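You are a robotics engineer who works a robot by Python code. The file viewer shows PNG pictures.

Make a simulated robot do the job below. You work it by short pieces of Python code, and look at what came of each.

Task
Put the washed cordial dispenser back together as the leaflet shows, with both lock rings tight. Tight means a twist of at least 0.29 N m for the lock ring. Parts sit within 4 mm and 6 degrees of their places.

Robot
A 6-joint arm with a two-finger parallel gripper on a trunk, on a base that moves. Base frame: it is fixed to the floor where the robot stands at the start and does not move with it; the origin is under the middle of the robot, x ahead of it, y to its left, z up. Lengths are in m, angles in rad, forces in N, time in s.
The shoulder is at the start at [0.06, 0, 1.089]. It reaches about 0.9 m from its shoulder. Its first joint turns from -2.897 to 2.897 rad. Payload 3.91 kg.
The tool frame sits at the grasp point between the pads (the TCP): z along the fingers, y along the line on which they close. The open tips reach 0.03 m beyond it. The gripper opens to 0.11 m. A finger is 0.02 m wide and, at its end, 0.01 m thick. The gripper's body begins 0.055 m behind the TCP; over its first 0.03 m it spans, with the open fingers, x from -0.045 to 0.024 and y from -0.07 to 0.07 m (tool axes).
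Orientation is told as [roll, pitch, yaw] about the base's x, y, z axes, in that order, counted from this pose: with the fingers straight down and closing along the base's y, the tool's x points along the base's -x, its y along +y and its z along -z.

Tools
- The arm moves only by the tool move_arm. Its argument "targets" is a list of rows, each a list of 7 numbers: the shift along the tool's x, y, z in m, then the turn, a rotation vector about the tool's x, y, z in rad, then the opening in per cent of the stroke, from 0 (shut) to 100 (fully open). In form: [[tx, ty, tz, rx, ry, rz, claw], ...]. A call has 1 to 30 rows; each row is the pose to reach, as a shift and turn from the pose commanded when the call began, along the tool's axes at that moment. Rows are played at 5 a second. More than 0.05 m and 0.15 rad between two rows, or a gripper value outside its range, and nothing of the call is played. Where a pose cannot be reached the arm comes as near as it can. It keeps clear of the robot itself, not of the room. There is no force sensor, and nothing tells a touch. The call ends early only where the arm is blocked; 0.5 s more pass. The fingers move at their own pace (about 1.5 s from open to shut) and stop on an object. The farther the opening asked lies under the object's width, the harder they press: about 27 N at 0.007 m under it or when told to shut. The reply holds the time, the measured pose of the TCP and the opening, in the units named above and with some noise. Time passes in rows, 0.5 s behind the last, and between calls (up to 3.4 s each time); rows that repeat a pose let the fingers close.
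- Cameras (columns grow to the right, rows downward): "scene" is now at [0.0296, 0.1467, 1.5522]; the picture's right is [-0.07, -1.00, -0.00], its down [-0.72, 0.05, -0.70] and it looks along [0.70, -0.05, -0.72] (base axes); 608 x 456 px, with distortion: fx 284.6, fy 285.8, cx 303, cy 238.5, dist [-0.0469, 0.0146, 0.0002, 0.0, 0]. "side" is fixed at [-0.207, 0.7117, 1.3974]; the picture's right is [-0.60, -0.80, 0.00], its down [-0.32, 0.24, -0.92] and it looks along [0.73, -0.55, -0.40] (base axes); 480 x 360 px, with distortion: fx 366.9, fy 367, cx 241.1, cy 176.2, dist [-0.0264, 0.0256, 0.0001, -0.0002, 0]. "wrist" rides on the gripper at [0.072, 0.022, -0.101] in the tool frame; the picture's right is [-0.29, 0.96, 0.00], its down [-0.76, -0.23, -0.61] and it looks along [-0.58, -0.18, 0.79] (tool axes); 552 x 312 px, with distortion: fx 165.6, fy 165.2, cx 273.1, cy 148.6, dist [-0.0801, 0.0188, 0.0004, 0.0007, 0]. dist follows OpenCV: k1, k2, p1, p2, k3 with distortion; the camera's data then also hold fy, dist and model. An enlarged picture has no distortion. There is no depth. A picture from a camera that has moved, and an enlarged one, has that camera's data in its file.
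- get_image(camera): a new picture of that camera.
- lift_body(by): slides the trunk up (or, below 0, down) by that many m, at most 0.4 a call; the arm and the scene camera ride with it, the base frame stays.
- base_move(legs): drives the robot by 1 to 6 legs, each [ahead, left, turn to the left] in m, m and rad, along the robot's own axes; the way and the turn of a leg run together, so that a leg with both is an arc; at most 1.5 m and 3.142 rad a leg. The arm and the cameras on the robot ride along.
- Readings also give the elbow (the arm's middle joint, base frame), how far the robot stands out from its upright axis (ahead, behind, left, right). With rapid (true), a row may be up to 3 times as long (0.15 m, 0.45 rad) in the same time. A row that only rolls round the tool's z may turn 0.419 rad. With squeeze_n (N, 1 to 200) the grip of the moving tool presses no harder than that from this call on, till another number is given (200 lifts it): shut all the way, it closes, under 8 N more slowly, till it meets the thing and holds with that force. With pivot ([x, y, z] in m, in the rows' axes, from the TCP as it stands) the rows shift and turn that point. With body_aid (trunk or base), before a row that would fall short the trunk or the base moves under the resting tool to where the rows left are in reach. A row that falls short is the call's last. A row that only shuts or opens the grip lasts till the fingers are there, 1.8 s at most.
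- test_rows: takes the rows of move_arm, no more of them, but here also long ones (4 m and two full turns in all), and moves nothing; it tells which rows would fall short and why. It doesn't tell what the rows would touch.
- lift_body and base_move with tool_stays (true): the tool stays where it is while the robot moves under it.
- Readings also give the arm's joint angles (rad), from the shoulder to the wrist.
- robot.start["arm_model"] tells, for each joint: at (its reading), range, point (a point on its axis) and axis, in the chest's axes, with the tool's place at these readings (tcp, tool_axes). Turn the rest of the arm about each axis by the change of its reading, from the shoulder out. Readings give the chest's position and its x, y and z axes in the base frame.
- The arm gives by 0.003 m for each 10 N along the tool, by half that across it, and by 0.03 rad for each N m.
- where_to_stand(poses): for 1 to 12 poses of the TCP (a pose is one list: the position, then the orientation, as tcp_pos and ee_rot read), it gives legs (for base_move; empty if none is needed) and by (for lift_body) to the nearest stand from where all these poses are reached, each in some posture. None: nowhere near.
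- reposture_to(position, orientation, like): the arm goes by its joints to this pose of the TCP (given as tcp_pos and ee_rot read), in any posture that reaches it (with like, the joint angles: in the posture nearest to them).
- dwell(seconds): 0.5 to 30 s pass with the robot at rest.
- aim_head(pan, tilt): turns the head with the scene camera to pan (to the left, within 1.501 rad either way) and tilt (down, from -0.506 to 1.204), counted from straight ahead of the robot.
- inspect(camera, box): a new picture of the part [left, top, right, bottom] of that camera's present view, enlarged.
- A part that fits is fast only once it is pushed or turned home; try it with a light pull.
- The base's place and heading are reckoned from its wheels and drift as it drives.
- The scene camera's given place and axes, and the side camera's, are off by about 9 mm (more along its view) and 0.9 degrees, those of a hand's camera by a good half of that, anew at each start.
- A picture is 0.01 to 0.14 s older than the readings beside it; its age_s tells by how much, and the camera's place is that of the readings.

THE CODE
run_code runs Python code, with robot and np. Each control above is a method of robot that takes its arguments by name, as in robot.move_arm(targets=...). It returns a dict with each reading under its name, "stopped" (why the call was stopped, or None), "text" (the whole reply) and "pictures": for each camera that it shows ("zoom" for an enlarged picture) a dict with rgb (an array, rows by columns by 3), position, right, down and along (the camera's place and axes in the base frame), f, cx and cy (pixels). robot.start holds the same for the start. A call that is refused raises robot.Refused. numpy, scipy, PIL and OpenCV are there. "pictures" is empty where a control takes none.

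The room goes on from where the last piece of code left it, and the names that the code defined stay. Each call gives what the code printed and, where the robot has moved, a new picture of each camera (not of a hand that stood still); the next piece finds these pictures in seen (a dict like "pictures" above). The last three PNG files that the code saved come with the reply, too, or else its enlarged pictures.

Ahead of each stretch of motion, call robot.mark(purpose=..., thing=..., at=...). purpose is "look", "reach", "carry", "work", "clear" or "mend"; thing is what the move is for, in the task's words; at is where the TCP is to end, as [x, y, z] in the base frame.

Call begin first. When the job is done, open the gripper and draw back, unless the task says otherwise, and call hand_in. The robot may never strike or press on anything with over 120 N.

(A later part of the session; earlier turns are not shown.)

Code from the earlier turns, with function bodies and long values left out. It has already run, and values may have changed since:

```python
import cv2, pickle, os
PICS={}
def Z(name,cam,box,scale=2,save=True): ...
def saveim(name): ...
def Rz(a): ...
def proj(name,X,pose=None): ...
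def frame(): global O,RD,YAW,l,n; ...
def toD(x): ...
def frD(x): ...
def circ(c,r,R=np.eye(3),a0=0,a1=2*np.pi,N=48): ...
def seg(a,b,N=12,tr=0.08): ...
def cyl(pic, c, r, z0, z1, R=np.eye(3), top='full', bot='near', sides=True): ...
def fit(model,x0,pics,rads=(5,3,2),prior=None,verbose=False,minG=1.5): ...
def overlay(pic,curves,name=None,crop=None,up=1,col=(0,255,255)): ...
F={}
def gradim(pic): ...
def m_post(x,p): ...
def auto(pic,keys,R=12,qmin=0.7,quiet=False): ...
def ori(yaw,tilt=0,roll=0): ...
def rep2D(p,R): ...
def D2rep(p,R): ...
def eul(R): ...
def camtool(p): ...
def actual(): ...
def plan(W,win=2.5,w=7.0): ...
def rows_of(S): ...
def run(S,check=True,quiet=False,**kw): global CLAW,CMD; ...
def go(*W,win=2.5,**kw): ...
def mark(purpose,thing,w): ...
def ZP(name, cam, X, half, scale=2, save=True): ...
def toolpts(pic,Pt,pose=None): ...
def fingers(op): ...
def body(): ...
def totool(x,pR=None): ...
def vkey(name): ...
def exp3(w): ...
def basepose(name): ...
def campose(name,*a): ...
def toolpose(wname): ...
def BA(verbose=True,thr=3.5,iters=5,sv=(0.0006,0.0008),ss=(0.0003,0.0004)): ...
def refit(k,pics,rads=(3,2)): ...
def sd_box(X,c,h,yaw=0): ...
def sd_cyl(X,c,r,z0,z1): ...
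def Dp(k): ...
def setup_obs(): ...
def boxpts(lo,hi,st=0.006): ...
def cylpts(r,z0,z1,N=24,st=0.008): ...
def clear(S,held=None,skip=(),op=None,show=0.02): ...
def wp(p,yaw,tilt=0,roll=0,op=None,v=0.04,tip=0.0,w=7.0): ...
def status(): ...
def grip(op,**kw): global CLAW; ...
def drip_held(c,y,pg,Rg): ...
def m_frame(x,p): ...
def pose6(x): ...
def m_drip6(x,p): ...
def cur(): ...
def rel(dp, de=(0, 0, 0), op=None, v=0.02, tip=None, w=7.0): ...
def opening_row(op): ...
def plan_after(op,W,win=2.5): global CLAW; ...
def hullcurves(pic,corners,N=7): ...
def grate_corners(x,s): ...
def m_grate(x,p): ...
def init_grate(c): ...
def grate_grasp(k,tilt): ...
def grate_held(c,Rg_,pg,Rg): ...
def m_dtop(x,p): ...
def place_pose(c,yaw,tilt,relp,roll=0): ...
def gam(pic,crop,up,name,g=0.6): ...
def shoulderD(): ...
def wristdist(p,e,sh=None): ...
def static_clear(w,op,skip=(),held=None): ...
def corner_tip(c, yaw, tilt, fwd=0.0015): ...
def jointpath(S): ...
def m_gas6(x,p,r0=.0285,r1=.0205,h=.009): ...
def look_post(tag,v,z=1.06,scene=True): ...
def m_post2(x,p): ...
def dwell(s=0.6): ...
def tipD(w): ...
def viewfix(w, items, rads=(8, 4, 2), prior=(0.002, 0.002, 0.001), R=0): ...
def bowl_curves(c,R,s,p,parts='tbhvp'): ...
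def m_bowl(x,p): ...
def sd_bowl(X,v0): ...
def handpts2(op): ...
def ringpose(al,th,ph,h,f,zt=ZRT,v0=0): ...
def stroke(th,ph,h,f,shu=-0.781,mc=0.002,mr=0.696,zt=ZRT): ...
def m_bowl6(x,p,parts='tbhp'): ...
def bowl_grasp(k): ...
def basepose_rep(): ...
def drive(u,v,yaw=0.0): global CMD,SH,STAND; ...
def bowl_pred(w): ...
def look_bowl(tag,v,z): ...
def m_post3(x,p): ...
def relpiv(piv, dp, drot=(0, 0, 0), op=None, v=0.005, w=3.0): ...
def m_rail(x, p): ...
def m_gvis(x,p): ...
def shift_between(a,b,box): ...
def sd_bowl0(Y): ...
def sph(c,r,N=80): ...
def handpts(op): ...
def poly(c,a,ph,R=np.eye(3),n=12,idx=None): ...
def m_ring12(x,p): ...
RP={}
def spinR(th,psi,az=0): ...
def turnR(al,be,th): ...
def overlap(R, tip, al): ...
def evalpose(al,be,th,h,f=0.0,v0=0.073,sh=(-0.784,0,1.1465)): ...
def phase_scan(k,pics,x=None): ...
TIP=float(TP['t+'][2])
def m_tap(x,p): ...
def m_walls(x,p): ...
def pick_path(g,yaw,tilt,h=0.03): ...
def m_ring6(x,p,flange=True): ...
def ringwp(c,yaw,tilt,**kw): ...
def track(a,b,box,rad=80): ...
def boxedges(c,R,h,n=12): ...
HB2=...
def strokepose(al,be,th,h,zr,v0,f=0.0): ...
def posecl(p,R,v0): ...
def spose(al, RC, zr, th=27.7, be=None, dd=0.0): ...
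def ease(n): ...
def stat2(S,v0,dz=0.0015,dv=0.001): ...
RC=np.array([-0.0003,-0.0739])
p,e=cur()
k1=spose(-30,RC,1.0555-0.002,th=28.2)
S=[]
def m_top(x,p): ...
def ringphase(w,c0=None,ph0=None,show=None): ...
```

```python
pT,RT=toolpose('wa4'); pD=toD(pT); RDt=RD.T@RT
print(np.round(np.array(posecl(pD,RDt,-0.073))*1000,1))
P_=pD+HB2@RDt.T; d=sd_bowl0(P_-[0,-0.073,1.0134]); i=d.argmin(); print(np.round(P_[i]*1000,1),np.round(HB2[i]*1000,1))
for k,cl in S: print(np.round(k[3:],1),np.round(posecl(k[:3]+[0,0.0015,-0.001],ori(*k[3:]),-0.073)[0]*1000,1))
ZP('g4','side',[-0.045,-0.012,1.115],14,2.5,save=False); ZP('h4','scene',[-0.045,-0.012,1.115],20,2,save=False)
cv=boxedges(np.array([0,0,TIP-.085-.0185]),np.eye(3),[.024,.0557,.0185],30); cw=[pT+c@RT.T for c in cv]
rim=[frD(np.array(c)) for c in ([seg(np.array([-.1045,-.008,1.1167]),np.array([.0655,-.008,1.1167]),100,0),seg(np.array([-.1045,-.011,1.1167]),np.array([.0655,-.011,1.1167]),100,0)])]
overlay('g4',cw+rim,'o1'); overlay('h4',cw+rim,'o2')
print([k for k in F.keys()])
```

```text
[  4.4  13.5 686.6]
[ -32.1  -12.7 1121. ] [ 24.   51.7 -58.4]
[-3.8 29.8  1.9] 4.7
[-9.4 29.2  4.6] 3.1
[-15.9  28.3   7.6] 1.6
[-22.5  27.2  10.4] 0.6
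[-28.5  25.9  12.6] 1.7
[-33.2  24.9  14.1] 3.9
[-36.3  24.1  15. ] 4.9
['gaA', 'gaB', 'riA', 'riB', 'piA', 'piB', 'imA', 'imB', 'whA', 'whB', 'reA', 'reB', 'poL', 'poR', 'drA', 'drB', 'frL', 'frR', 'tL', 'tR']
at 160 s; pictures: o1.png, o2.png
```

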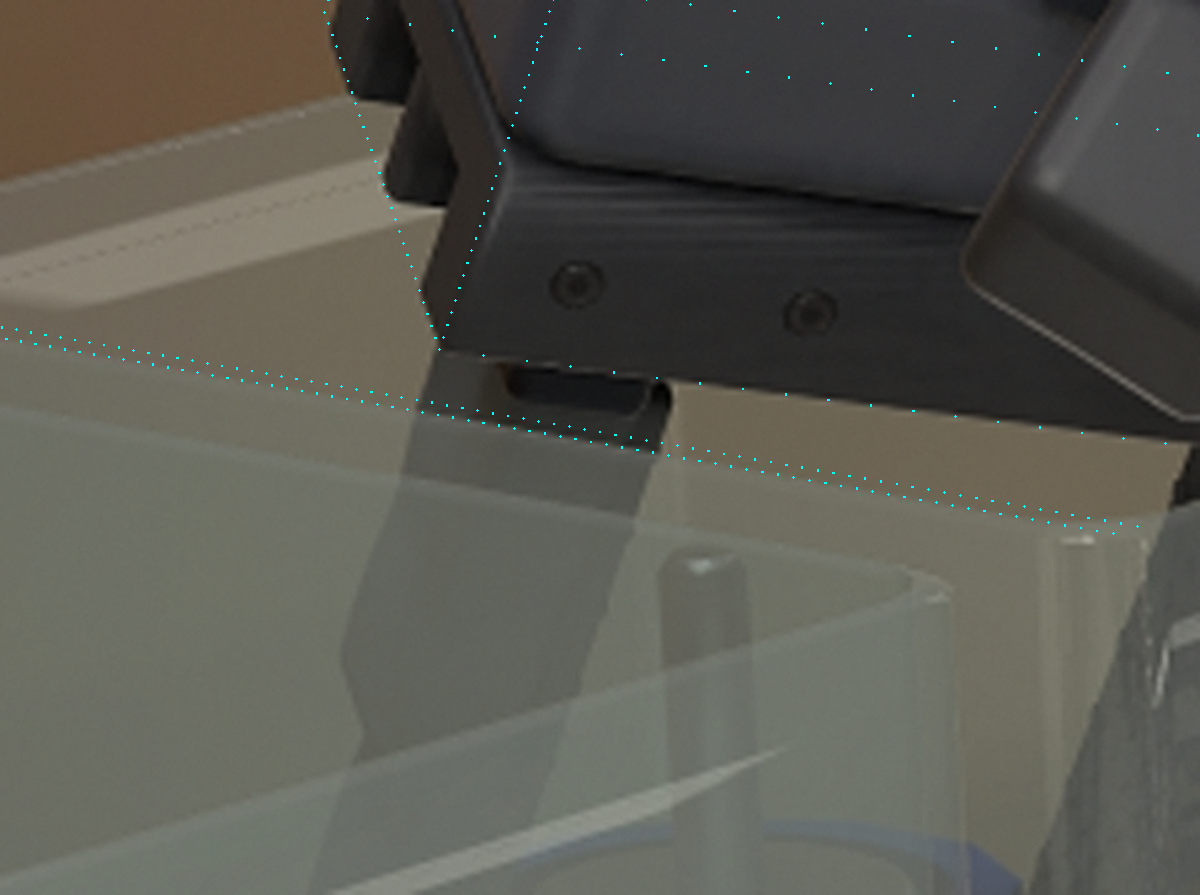

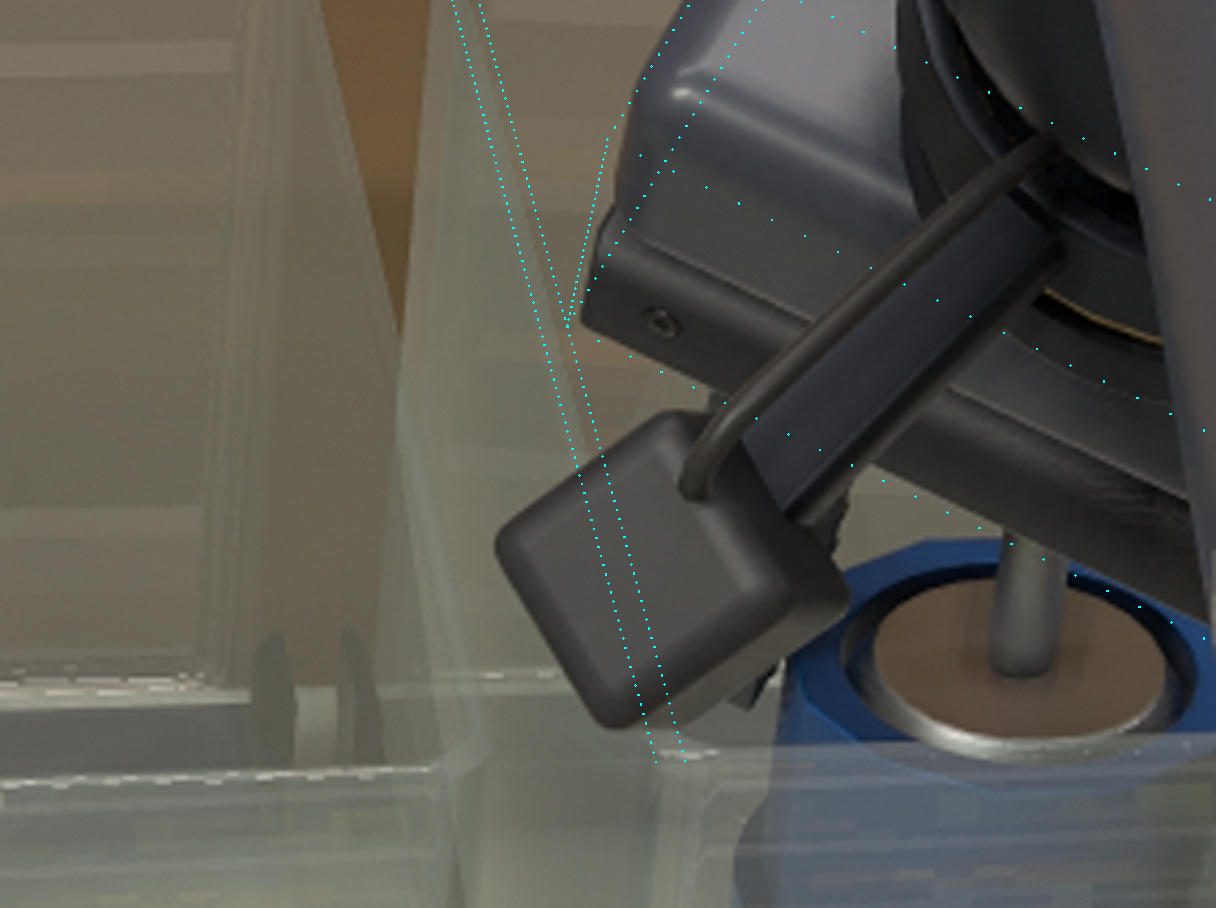

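```python
def wshot(tag): return Z(tag,'wrist',[195,45,375,160],2.2,save=False)
def ring_cmd(w,v0,zr,ph0=None,show=None):
    x=ringphase(w,[0,v0,zr],ph0,show); pT,RT=toolpose(w); r=RT.T@(x[:3]-pT); p,e=cur(); c=p+ori(*e)@r
    ph=(np.degrees(x[3]-YAW)+15)%30-15; print('   ring in commanded coordinates',np.round(c*1000,1)); return c,ph
def backrows(a1,RC,zr,op=66,n=10,lift=0.003,th=27.7):
    p,e=cur(); k0=np.concatenate([p,e]); a0=backrows.al; d0=k0-spose(a0,RC,zr,th); S=opening_row(op)
    for x in ease(n):
        k=spose(a0+(a1-a0)*x,RC,zr,th)+d0*max(0,1-3*x); k[2]+=lift*np.sin(np.pi*x)**0.7 if x<1 else 0; S.append((k,op/1.1))
    return S
backrows.al=-30
c,ph=ring_cmd('wa4',-0.073,1.057)
RC=np.array([-0.0003,-0.0739]); S=backrows(28.5,RC,1.0565); stat2(S,-0.073,0,0.001); clear(S,skip=('posts',))
mark('work','lock ring',dict(p=S[-1][0][:3]))
run(S)
look_post('a5',-0.073,1.06); c,ph=ring_cmd('wa5',-0.073,1.057,show='o1')
print('flange',track('da3','da5',[700,570,745,635],10),'tap',track('da4','da5',[950,515,1100,600],20))
saveim('da5')
```

```text
wa4 ring top [  -0.9  -72.4 1057. ] phase -1.7 q 0.89
   ring in commanded coordinates [  -0.4  -74.2 1058. ]
rows 11 body 4.4 cam 14.4 reach 0.6902
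rows 11 near: {'fing-setR': (np.float64(12.0), 7), 'body-setR': (np.float64(2.3), 0), 'body-setL': (np.float64(18.1), 10), 'cam-setR': (np.float64(14.6), 0), 'cam-setL': (np.float64(18.1), 0)}
t 163.2 stop None tipD [   1.   -73.6 1049.6] eul [ 34.27  23.91 -14.39] cam-cmd [0.5 0.5 1.1] read-cmd [0.1 1.  0.9] deg [-0.23  0.01 -0.19] open 0.0661 q [0.113, 1.309, 0.0, 0.216, 0.077, 1.136, -0.674] trunk 0.003
wa5 ring top [  -1.7  -74.4 1058.1] phase -1.6 q 0.90
   ring in commanded coordinates [  -2.2  -74.8 1057. ]
flange [0.05   1.0989] tap [-0.2158  0.0248]
at 163 s; pictures: scene, wrist, side, o1.png, da5.png
```

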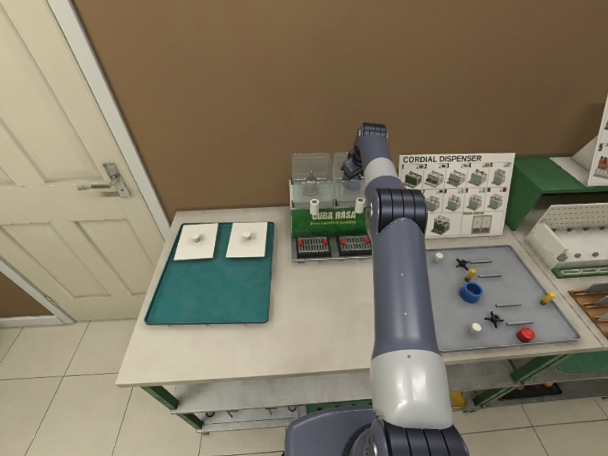

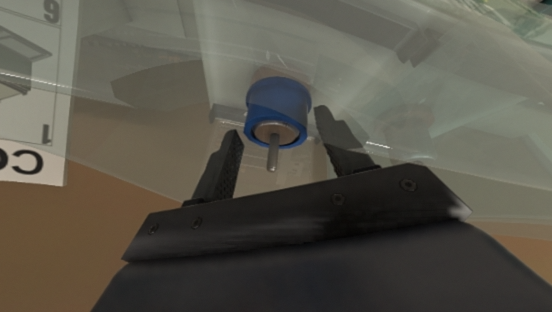

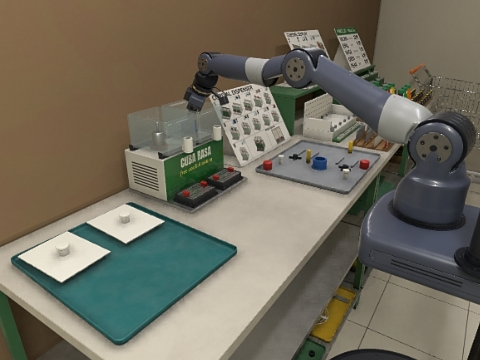

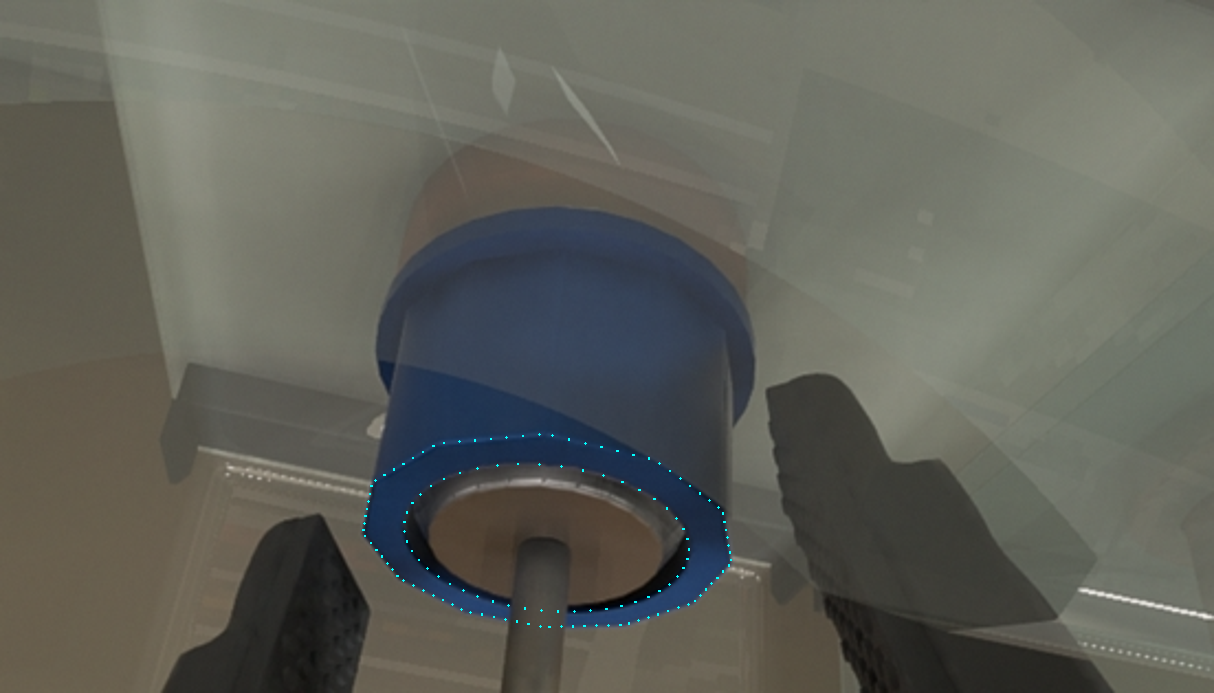

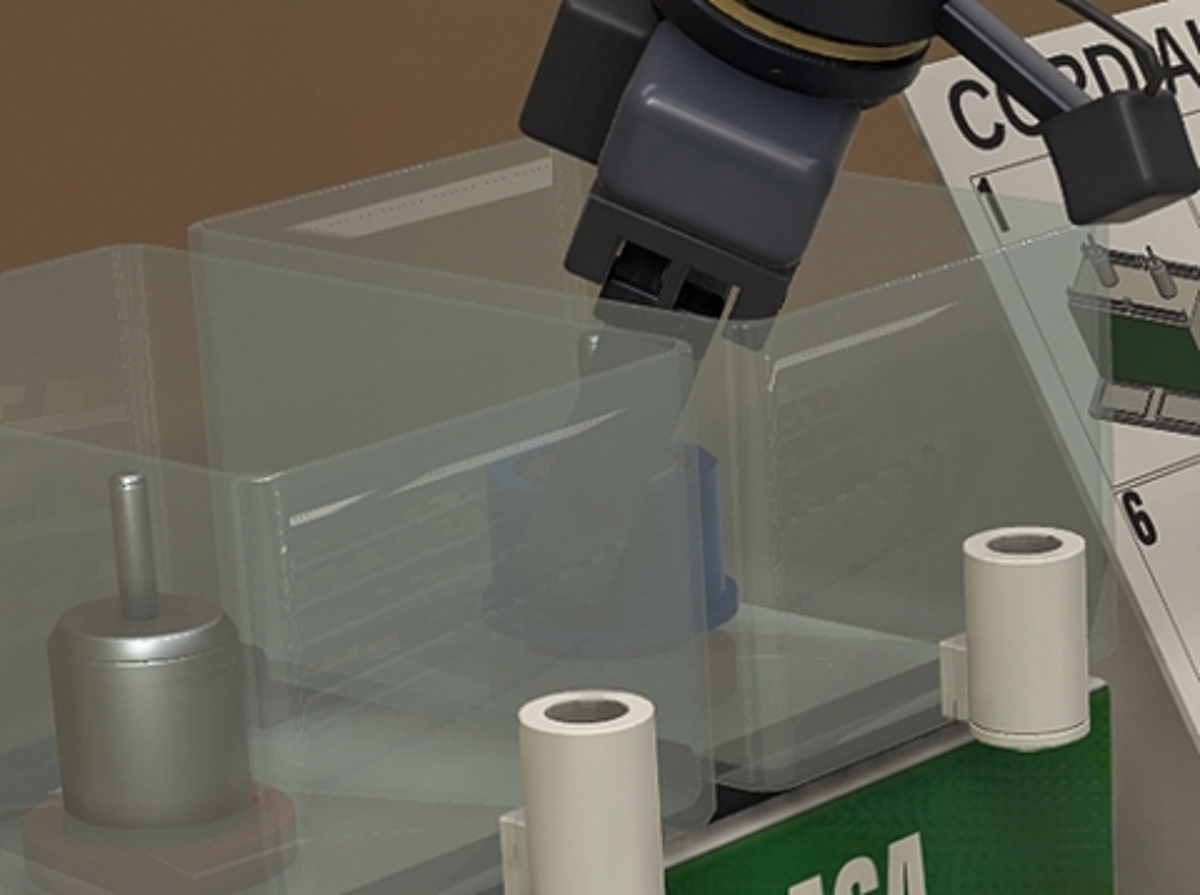

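```python
def turnrows(a0,a1,RC,zr,pitch=0.003,n=10,th=27.7,close=True):
    p,e=cur(); k0=np.concatenate([p,e]); d0=k0-spose(a0,RC,zr,th); S=opening_row(0) if close else []
    for x in ease(n):
        S.append((spose(a0+(a1-a0)*x,RC,zr+pitch*(a1-a0)*x/360,th)+d0*max(0,1-2.5*x),0.0))
    return S
RC=np.array([-0.0014,-0.0745]); S=turnrows(28.5,-30,RC,1.057); stat2(S,-0.073,0,0.001)
mark('work','lock ring',dict(p=S[-1][0][:3]))
run(S,squeeze_n=12); backrows.al=-30
look_post('a6',-0.073,1.06); c,ph=ring_cmd('wa6',-0.073,1.0565,show='o1')
print('flange',track('da3','da6',[700,570,745,635],10),'tap',track('da5','da6',[950,515,1100,600],20))
saveim('da6')
```

```text
rows 11 body 3.9 cam 18.3 reach 0.6899
t 166.4 stop None tipD [   0.1  -74.2 1049.1] eul [-35.73  24.09  13.88] cam-cmd [0.8 0.7 1. ] read-cmd [-0.   2.   1.7] deg [-0.78  0.16 -0.03] open 0.0539 q [0.098, 1.292, 0.0, 0.25, 0.01, 1.115, 0.469] trunk 0.003
wa6 ring top [  -1.1  -73.1 1056.5] phase 1.0 q 0.95
   ring in commanded coordinates [  -1.8  -73.5 1055.6]
flange [0.3207 2.5761] tap [ 0.2238 -0.023 ]
at 166 s; pictures: scene, wrist, side, o1.png, da6.png
```

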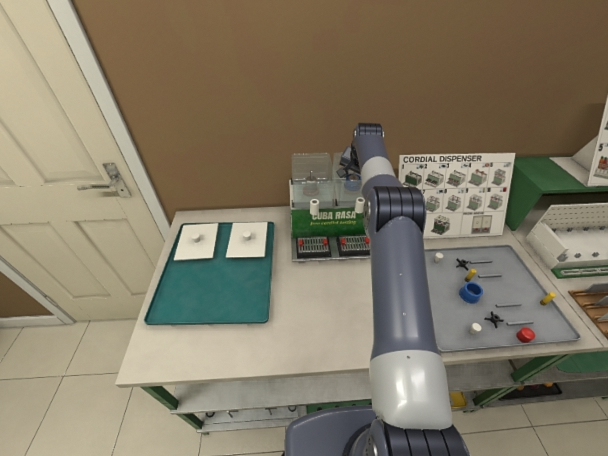

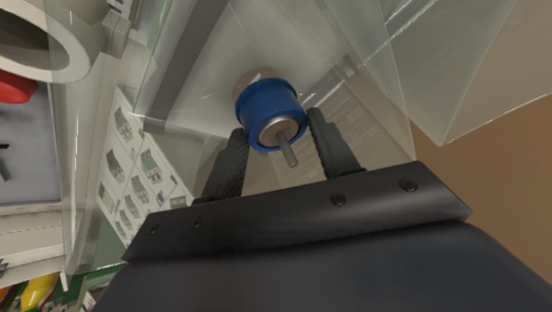

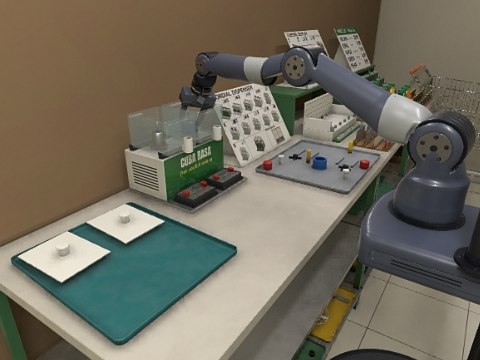

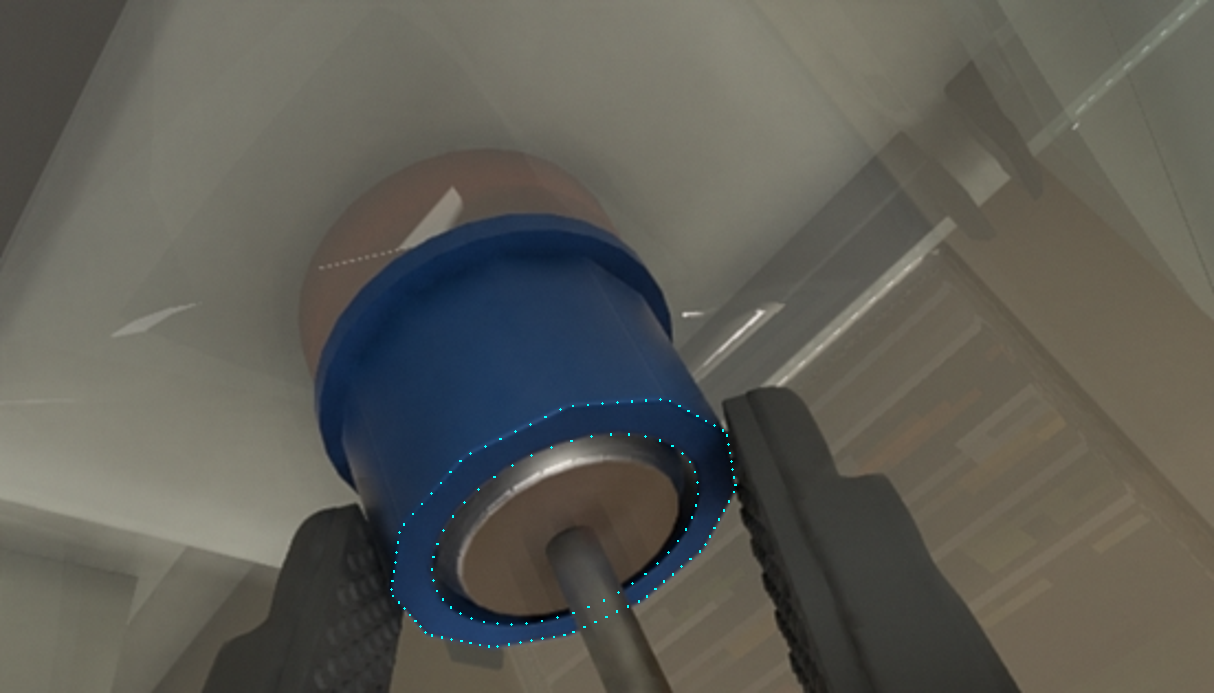

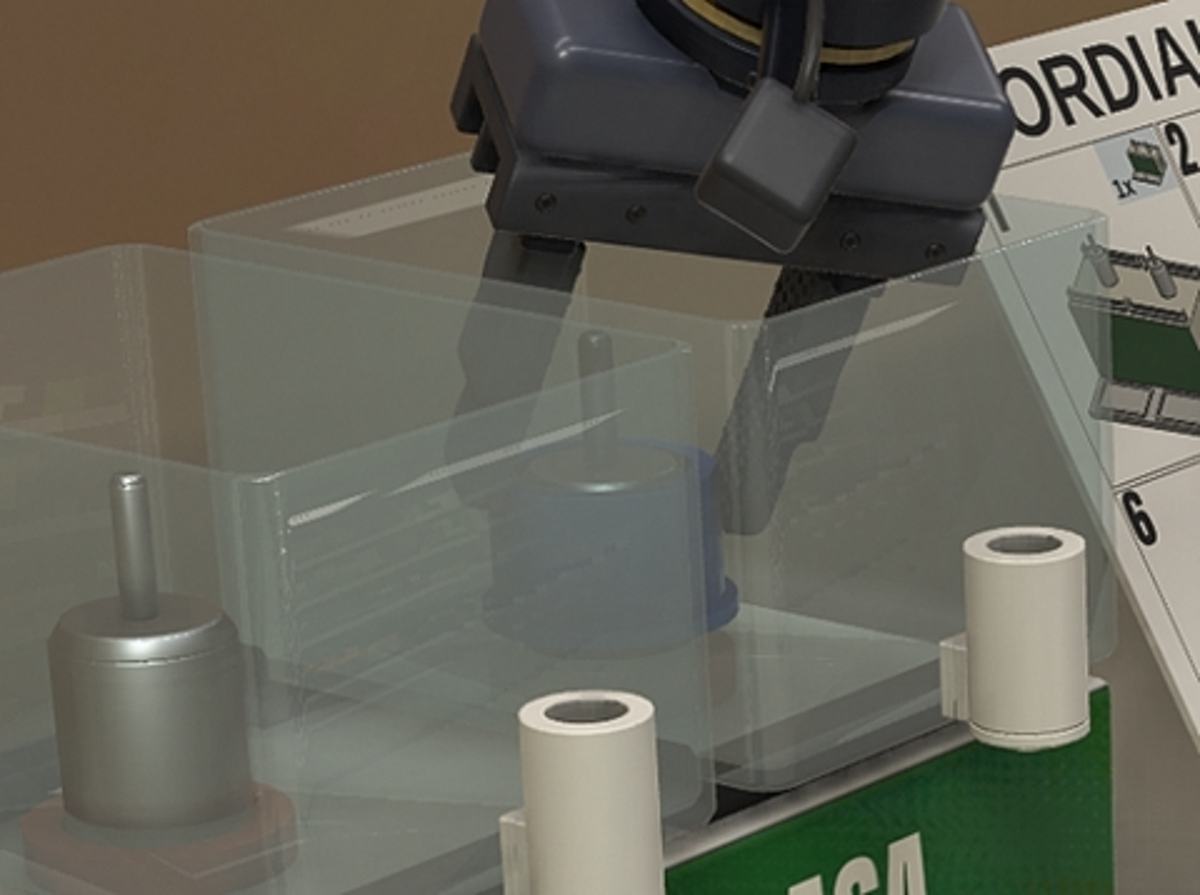

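```python
from scipy.optimize import least_squares
# bowl shift from tracked points
pts=[np.array([-0.1252,-0.073,1.0578]),np.array([0.0655,-0.008,1.1167]),np.array([-0.1045,-0.138,1.1167])]
obs=[track('da3','da6',[950,515,1100,600],20),track('da3','da6',[180,205,260,260],20),track('da3','da6',[1060,190,1120,235],20)]; print(obs)
def resb(y):
    r=[]
    for X,o in zip(pts[:2],obs[:2]):
        Y=Rz(y[2])@(X-[0,-0.073,0])+[y[0],y[1]-0.073,0]; r+=list((proj('da6',frD(Y)[None])-proj('da6',frD(X)[None]))[0]-o)
    return r
s=least_squares(resb,[0,0,0],x_scale=0.001); print(np.round(s.x[:2]*1000,2),np.degrees(s.x[2]),s.fun)
for zr in (1.056,1.0535,1.051):
  print('zr',zr)
  for al in (50,45,40,35,-35,-40,-45,-50):
    best=None
    for be in np.arange(0,27.1,1.5)*np.sign(al):
        for th in (26,27,28,29,30,31):
            p,R=strokepose(al,be,th,0.006,zr,-0.073,0.0); b,c,d=posecl(p,R,-0.073)
            if d>0.692: continue
            sc=min(b,c-0.001)
            if best is None or sc>best[0]: best=(sc,be,th,b,c,d,p+R[:,2]*TIP,np.degrees(np.arcsin(R[2,1])))
    print(al,'be',best[1],'th',best[2],'body %.1f cam %.1f reach %.4f'%(best[3]*1e3,best[4]*1e3,best[5]),'tipdepth %.1f'%((zr-best[6][2])*1e3),'roll %.1f'%best[7])
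```

```text
[array([-5.2663,  1.5248]), array([-3.0896,  0.0157]), array([16.7153, 14.386 ])]
[0.2  0.79] -0.38461785579897373 [ 0.035   0.0429 -0.0358 -0.0771]
zr 1.056
50 be 0.0 th 27 body -1.1 cam 15.6 reach 0.6904 tipdepth 14.4 roll -21.3
45 be 1.5 th 27 body 0.1 cam 16.8 reach 0.6909 tipdepth 13.1 roll -19.3
40 be 3.0 th 27 body 2.2 cam 18.9 reach 0.6916 tipdepth 11.4 roll -17.0
35 be 10.5 th 28 body 5.3 cam 20.4 reach 0.6916 tipdepth 8.6 roll -12.4
-35 be -10.5 th 27 body 7.0 cam 19.4 reach 0.6912 tipdepth 8.5 roll 11.9
-40 be -13.5 th 27 body 5.2 cam 22.1 reach 0.6918 tipdepth 9.0 roll 12.8
-45 be -21.0 th 28 body 3.6 cam 27.7 reach 0.6915 tipdepth 8.5 roll 12.2
-50 be -25.5 th 29 body 1.4 cam 32.5 reach 0.6909 tipdepth 8.8 roll 12.9
zr 1.0535
50 be 4.5 th 27 body -1.2 cam 12.5 reach 0.6914 tipdepth 13.5 roll -20.0
45 be 12.0 th 28 body -0.7 cam 13.0 reach 0.6919 tipdepth 10.7 roll -16.2
40 be 4.5 th 27 body 1.5 cam 17.3 reach 0.6917 tipdepth 11.1 roll -16.5
35 be 4.5 th 27 body 4.4 cam 19.8 reach 0.6919 tipdepth 9.9 roll -14.5
-35 be -7.5 th 27 body 5.2 cam 17.3 reach 0.6903 tipdepth 9.2 roll 13.2
-40 be -15.0 th 27 body 4.2 cam 20.5 reach 0.6920 tipdepth 8.6 roll 12.2
-45 be -21.0 th 28 body 2.4 cam 25.8 reach 0.6911 tipdepth 8.5 roll 12.2
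-50 be -22.5 th 28 body 0.9 cam 30.0 reach 0.6919 tipdepth 9.4 roll 13.8
zr 1.051
50 be 18.0 th 31 body -1.3 cam 7.2 reach 0.6858 tipdepth 11.2 roll -17.7
45 be 6.0 th 27 body -1.0 cam 13.0 reach 0.6918 tipdepth 11.8 roll -17.8
40 be 6.0 th 27 body 0.9 cam 15.8 reach 0.6920 tipdepth 10.7 roll -15.9
35 be 4.5 th 27 body 3.2 cam 18.7 reach 0.6915 tipdepth 9.9 roll -14.5
-35 be -6.0 th 27 body 3.6 cam 14.9 reach 0.6898 tipdepth 9.6 roll 13.9
-40 be -12.0 th 27 body 2.4 cam 17.5 reach 0.6906 tipdepth 9.3 roll 13.5
-45 be -15.0 th 27 body 1.0 cam 22.6 reach 0.6915 tipdepth 9.8 roll 14.3
-50 be -22.5 th 28 body 0.0 cam 28.4 reach 0.6915 tipdepth 9.4 roll 13.8
at 166 s; pictures: none, as the robot has not moved
```

```python
def trackc(a,b,box):
    s=PICS[a]['scale']; x0,y0,x1,y1=[int(v/s) for v in box]
    f=lambda n:(PICS[n]['rgb'][:,:,2].astype(np.float32)-PICS[n]['rgb'][:,:,0])/(PICS[n]['rgb'].astype(np.float32).mean(2)+20)
    M=np.array([[1,0,x0],[0,1,y0]],np.float32); _,M=cv2.findTransformECC(f(a)[y0:y1,x0:x1],f(b),M,cv2.MOTION_TRANSLATION,(3,100,1e-6),None,9); return (M[:,2]-[x0,y0])*s
for n in ['da2','da4','da5','da6']: print(n,trackc('da3',n,[690,575,750,645]),trackc('da3',n,[480,600,750,660]))
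BEB=-1.2
def spose(al,RC,zr,th=27.7,be=None,dd=0.0):
    be=(0.12*al*min(1,abs(al)/30)**2+BEB if be is None else be); R=turnR(al,be,th); d=0.0047+0.0036*(al/30)**2+dd
    t=np.array([RC[0]+0.0008,RC[1],zr-d]); return np.concatenate([t-R[:,2]*TIP,eul(R)])
for zr in (1.056,1.0535,1.051):
    print(zr,[ (al,round(posecl(spose(al,[0.0,-0.073],zr)[:3],ori(*spose(al,[0,-0.073],zr)[3:]),-0.072)[0]*1000,1)) for al in range(30,-31,-5)])
```

```text
da2 [0.2875 0.359 ] [ 0.4488 -0.0277]
da4 [-0.3867  4.3572] [0.4981 1.632 ]
da5 [0.4276 0.6381] [0.0651 2.0751]
da6 [0.3362 4.5731] [0.6058 2.9818]
1.056 [(30, np.float64(5.4)), (25, np.float64(6.1)), (20, np.float64(7.3)), (15, np.float64(6.1)), (10, np.float64(4.6)), (5, np.float64(4.3)), (0, np.float64(6.0)), (-5, np.float64(4.5)), (-10, np.float64(3.9)), (-15, np.float64(5.0)), (-20, np.float64(6.4)), (-25, np.float64(6.8)), (-30, np.float64(5.8))]
1.0535 [(30, np.float64(4.8)), (25, np.float64(4.3)), (20, np.float64(5.2)), (15, np.float64(3.7)), (10, np.float64(2.8)), (5, np.float64(3.9)), (0, np.float64(6.0)), (-5, np.float64(4.4)), (-10, np.float64(2.8)), (-15, np.float64(2.7)), (-20, np.float64(3.9)), (-25, np.float64(5.0)), (-30, np.float64(4.6))]
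1.051 [(30, np.float64(4.3)), (25, np.float64(3.2)), (20, np.float64(2.7)), (15, np.float64(1.6)), (10, np.float64(2.4)), (5, np.float64(3.9)), (0, np.float64(6.0)), (-5, np.float64(4.4)), (-10, np.float64(2.8)), (-15, np.float64(1.6)), (-20, np.float64(1.6)), (-25, np.float64(2.6)), (-30, np.float64(3.3))]
at 166 s; pictures: none, as the robot has not moved
```

```python
def fshot(tag,v): return ZP(tag,'side',[0,v,1.04],14,2.5,save=False)
fshot('f6',-0.073)
def m_fl(x,p): 
    o=campose(p)[0]; a=np.arctan2(o[1]-x[1],o[0]-x[0]); return [circ([x[0],x[1],x[2]-0.0345],.0295,a0=a-1.3,a1=a+1.3,N=60)]
def flz(p,x0,show=None):
    x=fit(m_fl,x0,[p],rads=(10,6,4),prior=[1e-5,1e-5,1],minG=0.5)
    if show: overlay(p,m_fl(x,p),show)
    return x
xf=fit(lambda x,p:cyl(p,x,.0295,-.0345,-.0315,top=None,sides=True)+poly(x,.0259,YAW+np.radians(-1.7)),frD(np.array([0,-0.073,1.0567])),['f4'],rads=(10,6,4),prior=[.001,.001,.001],minG=0.5); print(toD(xf)*1000)
for p in ('f4','f6'): x=flz(p,xf,'o1'); print(p,toD(x)*1000,fit.q)
def spose(al,RC,zr,th=None,be=None,dd=0.0,B=None):
    B=BCO if B is None else B; x=al/30; th=THS if th is None else th
    be=(B[0]+B[1]*x+B[2]*x**3 if be is None else be); R=turnR(al,be,th); d=0.0042+0.004*x**2+dd
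    t=np.array([RC[0]+0.0008,RC[1],zr-d]); return np.concatenate([t-R[:,2]*TIP,eul(R)])
THS=27.3
def minc(B,zr,v0=-0.073,vb=-0.072): return min(posecl(k[:3],ori(*k[3:]),vb)[0] for k in [spose(al,[0,v0],zr,B=B) for al in range(30,-31,-5)])
BT={}
for zr in (1.056,1.0535,1.051):
    r=sorted([(-minc((b0,b1,b3),zr),b0,b1,b3) for b0 in (-1.4,) for b1 in (-6,-4.5,-3,-1.5,0) for b3 in (3,4.5,6,7.5,9,10.5)])[:4]; print(zr,[(round(-a*1e3,1),b,c,d) for a,b,c,d in r])
BCO=(-1.4,-3,6)
for al in (30,20,15,10,0,-15,-30):
    k=spose(al,[0,-0.073],1.051); R=ori(*k[3:]); print(al,np.round(np.array(overlap(R,k[:3]+R[:,2]*TIP-[0,-0.073,1.051],al))*1e3,1),np.round(np.array(posecl(k[:3],R,-0.072))*1e3,1))
```

```text
[  -7.5826  -64.3356 1059.1728]
f4 [  -7.5834  -64.3363 1059.1304] 0.9682539682539683
f6 [  -7.5832  -64.3361 1058.6331] 0.9365079365079365
1.056 [(np.float64(5.2), -1.4, -6, 10.5), (np.float64(5.0), -1.4, -4.5, 9), (np.float64(5.0), -1.4, -4.5, 10.5), (np.float64(5.0), -1.4, -4.5, 7.5)]
1.0535 [(np.float64(3.9), -1.4, -4.5, 9), (np.float64(3.8), -1.4, -4.5, 10.5), (np.float64(3.7), -1.4, -6, 10.5), (np.float64(3.6), -1.4, -3, 6)]
1.051 [(np.float64(2.6), -1.4, -4.5, 9), (np.float64(2.3), -1.4, -3, 7.5), (np.float64(2.3), -1.4, -6, 10.5), (np.float64(2.3), -1.4, -3, 6)]
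30 [17.8  5.1] [  4.3  20.9 690.5]
20 [14.4  4.5] [  3.2  23.4 690.2]
15 [12.7  4.8] [  3.2  23.8 690.3]
10 [11.2  5.5] [  3.1  23.7 690.4]
0 [8.3 7.7] [  6.1  22.5 690.5]
-15 [ 5.5 12.2] [  2.5  17.9 690.5]
-30 [ 5.8 17.3] [  3.9  12.6 689.7]
at 166 s; pictures: o1.png
```

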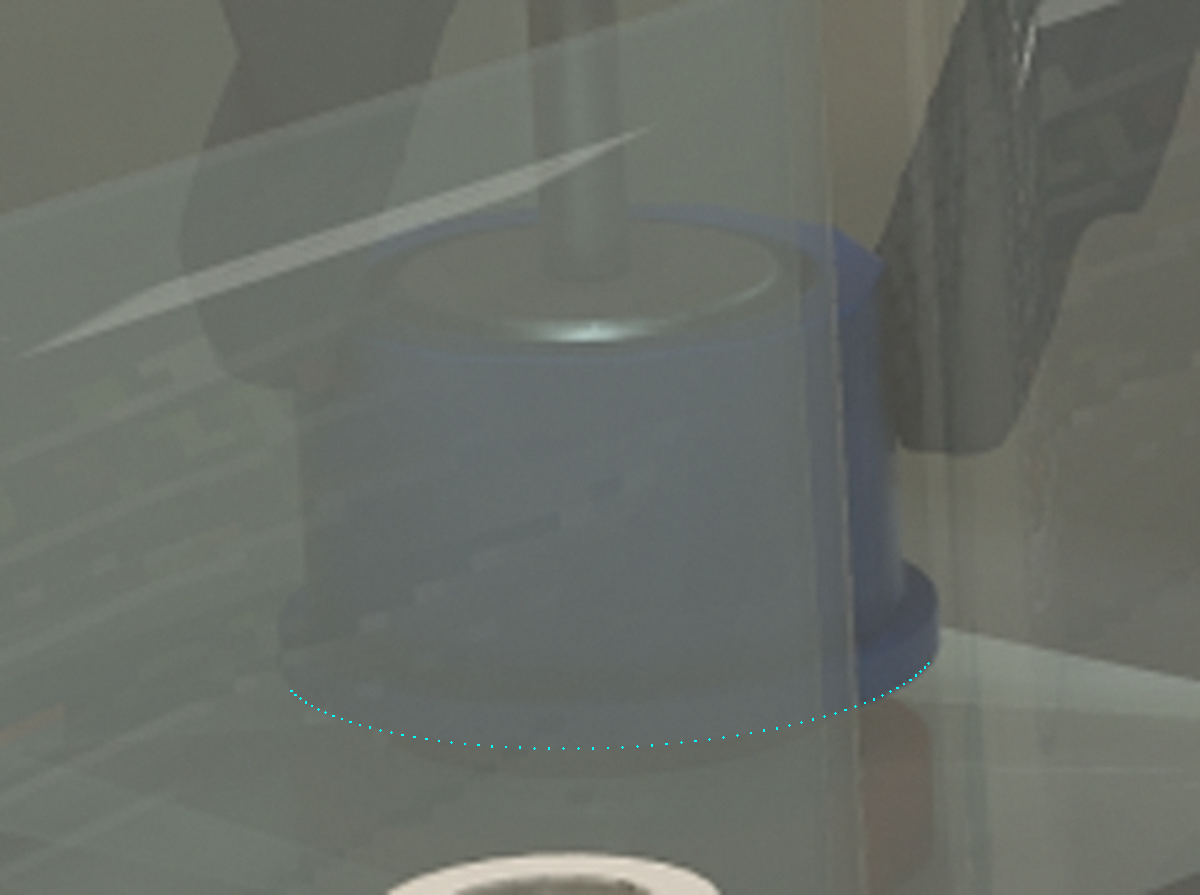

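```python
BCO=(-1.4,-4.5,9)
def backrows(a1,RC,zr,op=66,n=10,lift=0.003):
    p,e=cur(); k0=np.concatenate([p,e]); a0=backrows.al; d0=k0-spose(a0,RC,zr); S=opening_row(op)
    for x in ease(n):
        k=spose(a0+(a1-a0)*x,RC,zr)+d0*max(0,1-3*x); k[2]+=lift*np.sin(np.pi*x)**0.7 if x<1 else 0; S.append((k,op/1.1))
    return S
backrows.al=-30
def turnrows(a0,a1,RC,zr,pitch=0.003,n=10,close=True,k0=None):
    if k0 is None: p,e=cur(); k0=np.concatenate([p,e])
    d0=k0-spose(a0,RC,zr); S=[(k0,0.0)] if close else []
    for x in ease(n): S.append((spose(a0+(a1-a0)*x,RC,zr+pitch*(a1-a0)*x/360)+d0*max(0,1-2.5*x),0.0))
    return S
RS=dict(v=-0.073,vb=-0.072,RC=np.array([-0.0014,-0.0743]),z0=1.0568,desc=0.00075,xf=flz('f6',xf),ph=1.0,n=6,tag='a',tot=89.,tapbox=[950,515,1100,600],last='da6')
def measure(R_,show=False):
    R_['n']+=1; t=R_['tag']+str(R_['n']); wshot('w'+t); fshot('f'+t,R_['v']); ZP('d'+t,'side',[0,R_['v'],1.06],40,2.5,save=False)
    x=R_['xf'].copy(); x[2]-=R_.get('exp',0.0005); x=flz('f'+t,x); dz=R_['xf'][2]-x[2]; R_['xf']=x; R_['desc']+=dz
    c,ph=ring_cmd('w'+t,R_['v'],1.057-R_['desc']); tap=track(R_['last'],'d'+t,R_['tapbox'],20); R_['last']='d'+t
    print('   sank %.2f total %.2f | zr_cmd planned %.1f | tap px'%(dz*1e3,R_['desc']*1e3,(R_['z0']-R_['desc'])*1e3),np.round(tap,1)); return dz,c,ph,tap
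def cycle(R_,a1=-30,sq=12):
    zr=R_['z0']-R_['desc']; a0=30+R_['ph']-0.5
    B=backrows(a0,R_['RC'],zr); Tn=turnrows(a0,a1,R_['RC'],zr,k0=B[-1][0]); stat2(B[1:]+Tn,R_['vb'],0.0003,0.001)
    mark('work','lock ring',dict(p=Tn[-1][0][:3]))
    if not run(B+Tn,squeeze_n=sq): return False
    backrows.al=a1; R_['exp']=0.003*(a0-a1)/360
    dz,c,ph,tap=measure(R_); R_['ph']=ph
    return dz>0.8*R_['exp'] and np.abs(tap).max()<1.5 and abs((ph-a1+15)%30-15)<4
for i in range(4):
    if not cycle(RS): print('stop'); break
saveim(RS['last']); saveim('f'+RS['last'][1:])
```

```text
rows 21 body 5.3 cam 16.9 reach 0.6906
t 172.9 stop None tipD [  -0.7  -72.8 1047.3] eul [-35.41  24.59  12.5 ] cam-cmd [-0.1  1.8 -0. ] read-cmd [-0.8  0.9  1.4] deg [-0.65 -0.04 -0.21] open 0.0533 q [0.089, 1.299, 0.0, 0.239, -0.017, 1.127, 0.483] trunk 0.003
wa7 ring top [  -1.4  -72.2 1055.3] phase -0.1 q 0.89
   ring in commanded coordinates [  -1.3  -73.8 1055.3]
   sank 0.50 total 1.25 | zr_cmd planned 1055.5 | tap px [ 0.1 -0.1]
rows 21 body 5.0 cam 16.4 reach 0.6905
t 179.3 stop None tipD [   0.4  -74.3 1048. ] eul [-35.4   24.54  12.36] cam-cmd [1.  0.3 1.1] read-cmd [0.4 1.1 2. ] deg [-0.73  0.08 -0.26] open 0.0533 q [0.089, 1.304, 0.0, 0.225, -0.021, 1.134, 0.485] trunk 0.003
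wa8 ring top [  -0.9  -73.3 1055.4] phase 0.3 q 0.88
   ring in commanded coordinates [  -1.9  -73.4 1054.2]
   sank 0.49 total 1.75 | zr_cmd planned 1055.1 | tap px [-0.  0.]
rows 21 body 4.8 cam 15.9 reach 0.6905
t 185.8 stop None tipD [  -1.4  -74.  1047.5] eul [-35.67  24.42  12.71] cam-cmd [-0.8  0.6  1.1] read-cmd [-0.8  1.3  1.3] deg [-0.4  -0.01 -0.39] open 0.0533 q [0.091, 1.297, 0.0, 0.244, -0.017, 1.121, 0.485] trunk 0.003
wa9 ring top [  -1.8  -73.6 1055.2] phase -0.3 q 0.88
   ring in commanded coordinates [  -1.   -73.9 1054. ]
   sank 0.51 total 2.26 | zr_cmd planned 1054.5 | tap px [-0.  0.]
rows 21 body 4.6 cam 15.5 reach 0.6904
t 192.3 stop None tipD [   0.4  -74.3 1047.7] eul [-35.3   24.22  12.45] cam-cmd [1.2 0.2 1.9] read-cmd [-0.2  1.2  2.6] deg [-0.48  0.3  -0.12] open 0.0533 q [0.091, 1.311, 0.0, 0.216, -0.016, 1.141, 0.48] trunk 0.003
wa10 ring top [  -0.8  -73.3 1055. ] phase -0.2 q 0.89
   ring in commanded coordinates [  -1.9  -73.4 1053.2]
   sank 0.54 total 2.80 | zr_cmd planned 1054.0 | tap px [-0. -0.]
at 192 s; pictures: scene, wrist, side, da10.png, fa10.png
```

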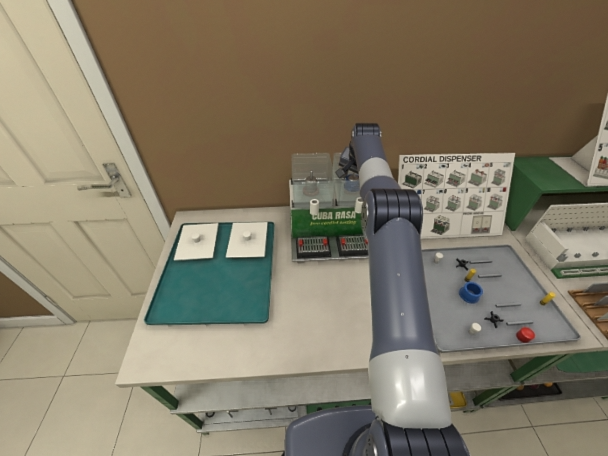

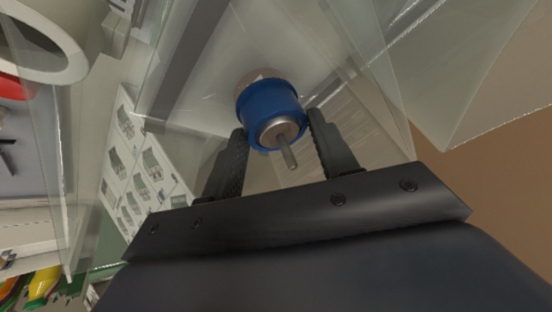

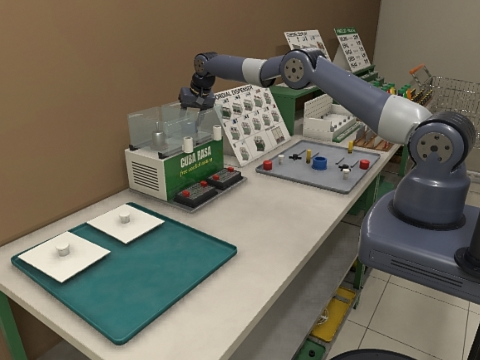

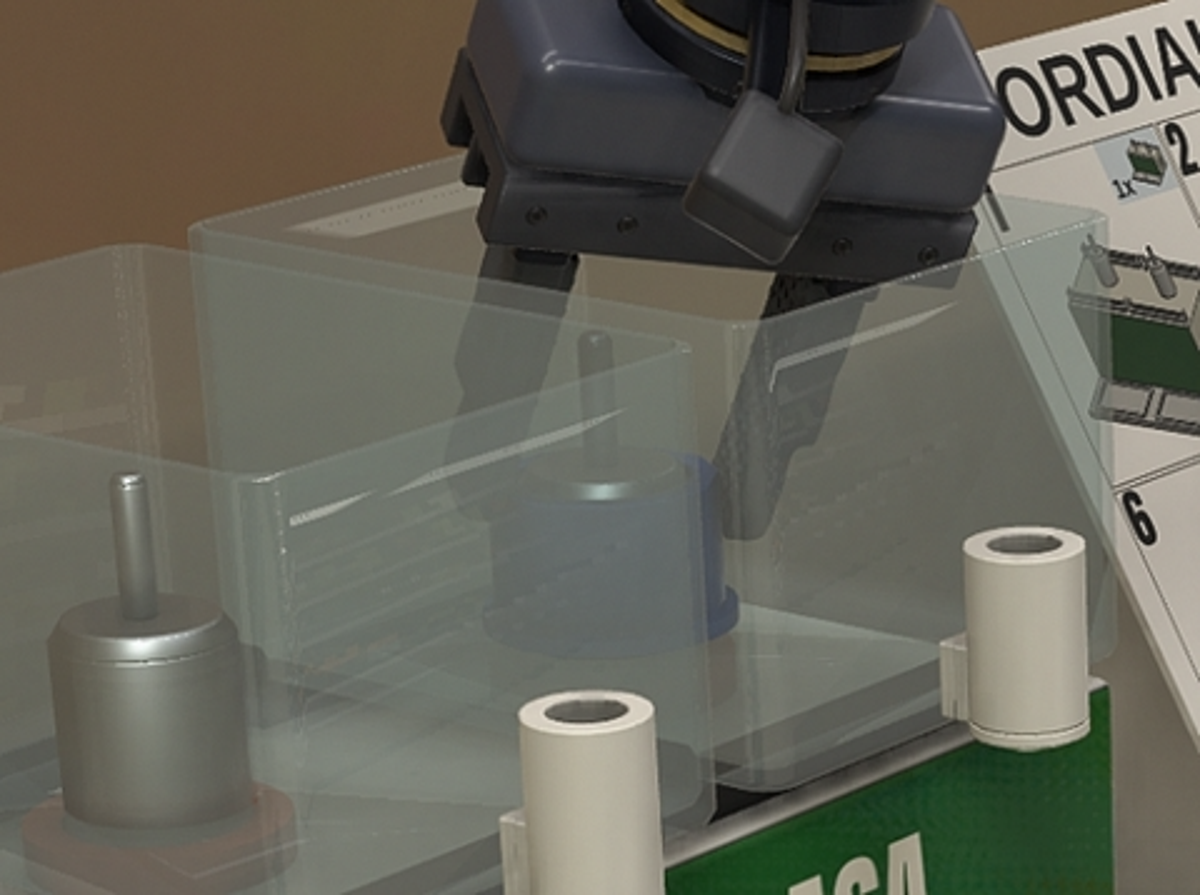

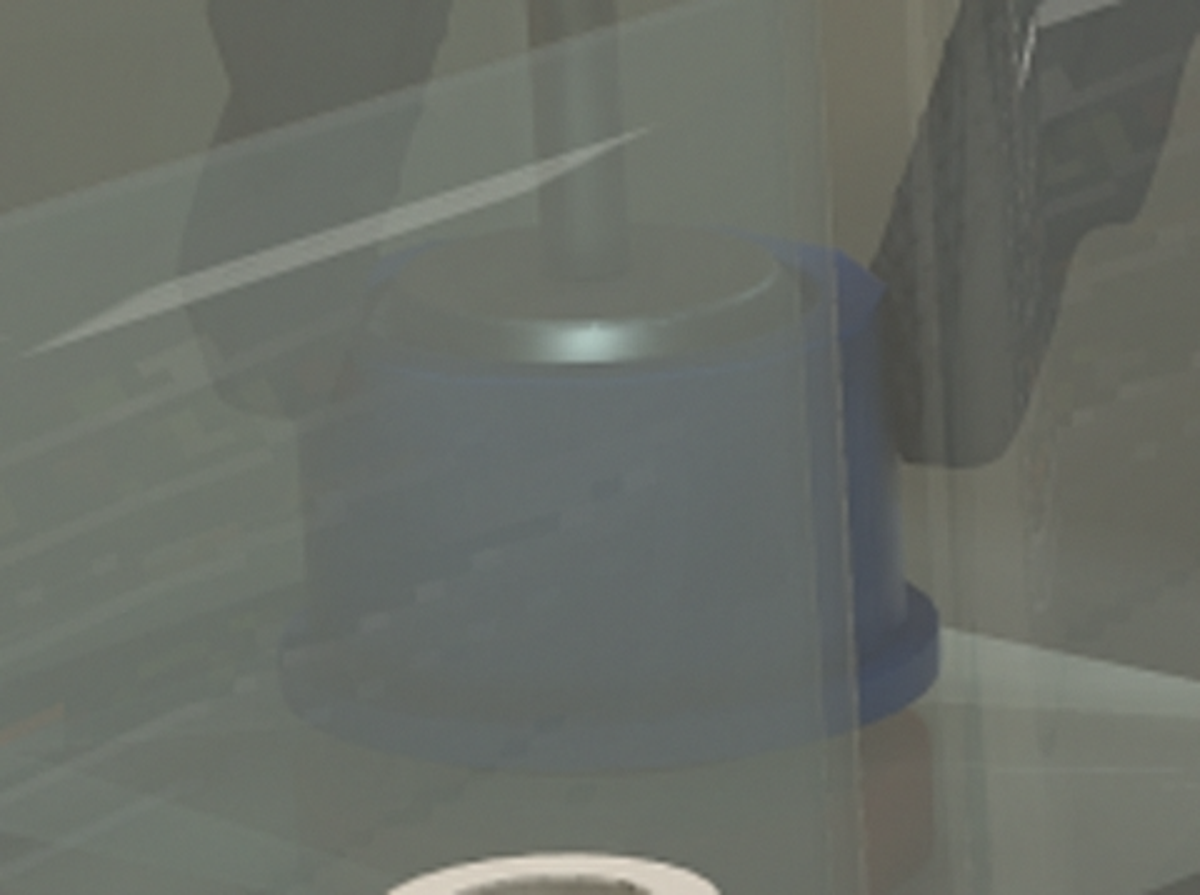

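```python
RS['z0']=1.0565
for i in range(4):
    if not cycle(RS): print('stop'); break
saveim('w'+RS['last'][1:]); saveim('f'+RS['last'][1:])
```

```text
rows 21 body 4.1 cam 14.7 reach 0.6902
t 198.6 stop None tipD [   1.5  -73.4 1044.6] eul [-35.43  24.32  12.49] cam-cmd [ 2.2  1.1 -0.4] read-cmd [0.  0.7 0.9] deg [-0.51  0.2  -0.24] open 0.0538 q [0.091, 1.307, 0.0, 0.225, -0.016, 1.133, 0.482] trunk 0.003
wa11 ring top [   0.1  -72.4 1052.8] phase -0.0 q 0.87
   ring in commanded coordinates [  -2.1  -73.4 1053.3]
   sank 0.46 total 3.26 | zr_cmd planned 1053.2 | tap px [0. 0.]
rows 21 body 3.9 cam 14.2 reach 0.6902
t 204.8 stop None tipD [  -0.1  -73.3 1046.8] eul [-35.07  24.21  12.07] cam-cmd [0.7 1.3 2.3] read-cmd [-0.1  1.8  2.3] deg [-0.75  0.5  -0.05] open 0.0536 q [0.089, 1.314, 0.0, 0.209, -0.019, 1.147, 0.482] trunk 0.003
wa12 ring top [  -1.   -72.5 1053.9] phase 0.1 q 0.84
   ring in commanded coordinates [  -1.5  -73.6 1051.7]
   sank 0.48 total 3.74 | zr_cmd planned 1052.8 | tap px [ 0. -0.]
rows 21 body 3.8 cam 13.8 reach 0.6901
t 211.2 stop None tipD [   0.7  -75.2 1044.7] eul [-35.17  24.4   12.49] cam-cmd [ 1.4 -0.7  0.7] read-cmd [-0.2  0.3  1. ] deg [-0.55  0.12  0.02] open 0.0538 q [0.091, 1.302, 0.0, 0.239, -0.016, 1.122, 0.478] trunk 0.003
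wa13 ring top [  -0.4  -74.4 1053. ] phase -0.1 q 0.87
   ring in commanded coordinates [  -1.8  -73.6 1052.3]
   sank 0.51 total 4.25 | zr_cmd planned 1052.2 | tap px [0. 0.]
rows 21 body 3.6 cam 13.3 reach 0.6900
t 217.7 stop None tipD [   0.7  -73.  1046.8] eul [-35.32  24.31  12.46] cam-cmd [1.4 1.6 3.3] read-cmd [-0.8  0.9  4.3] deg [-0.52  0.22 -0.14] open 0.0536 q [0.091, 1.316, 0.0, 0.208, -0.014, 1.145, 0.482] trunk 0.003
wa14 ring top [  -0.7  -71.9 1053.7] phase -0.2 q 0.90
   ring in commanded coordinates [  -2.1  -73.2 1050.4]
   sank 0.49 total 4.75 | zr_cmd planned 1051.8 | tap px [-0.1  0. ]
at 218 s; pictures: scene, wrist, side, wa14.png, fa14.png
```

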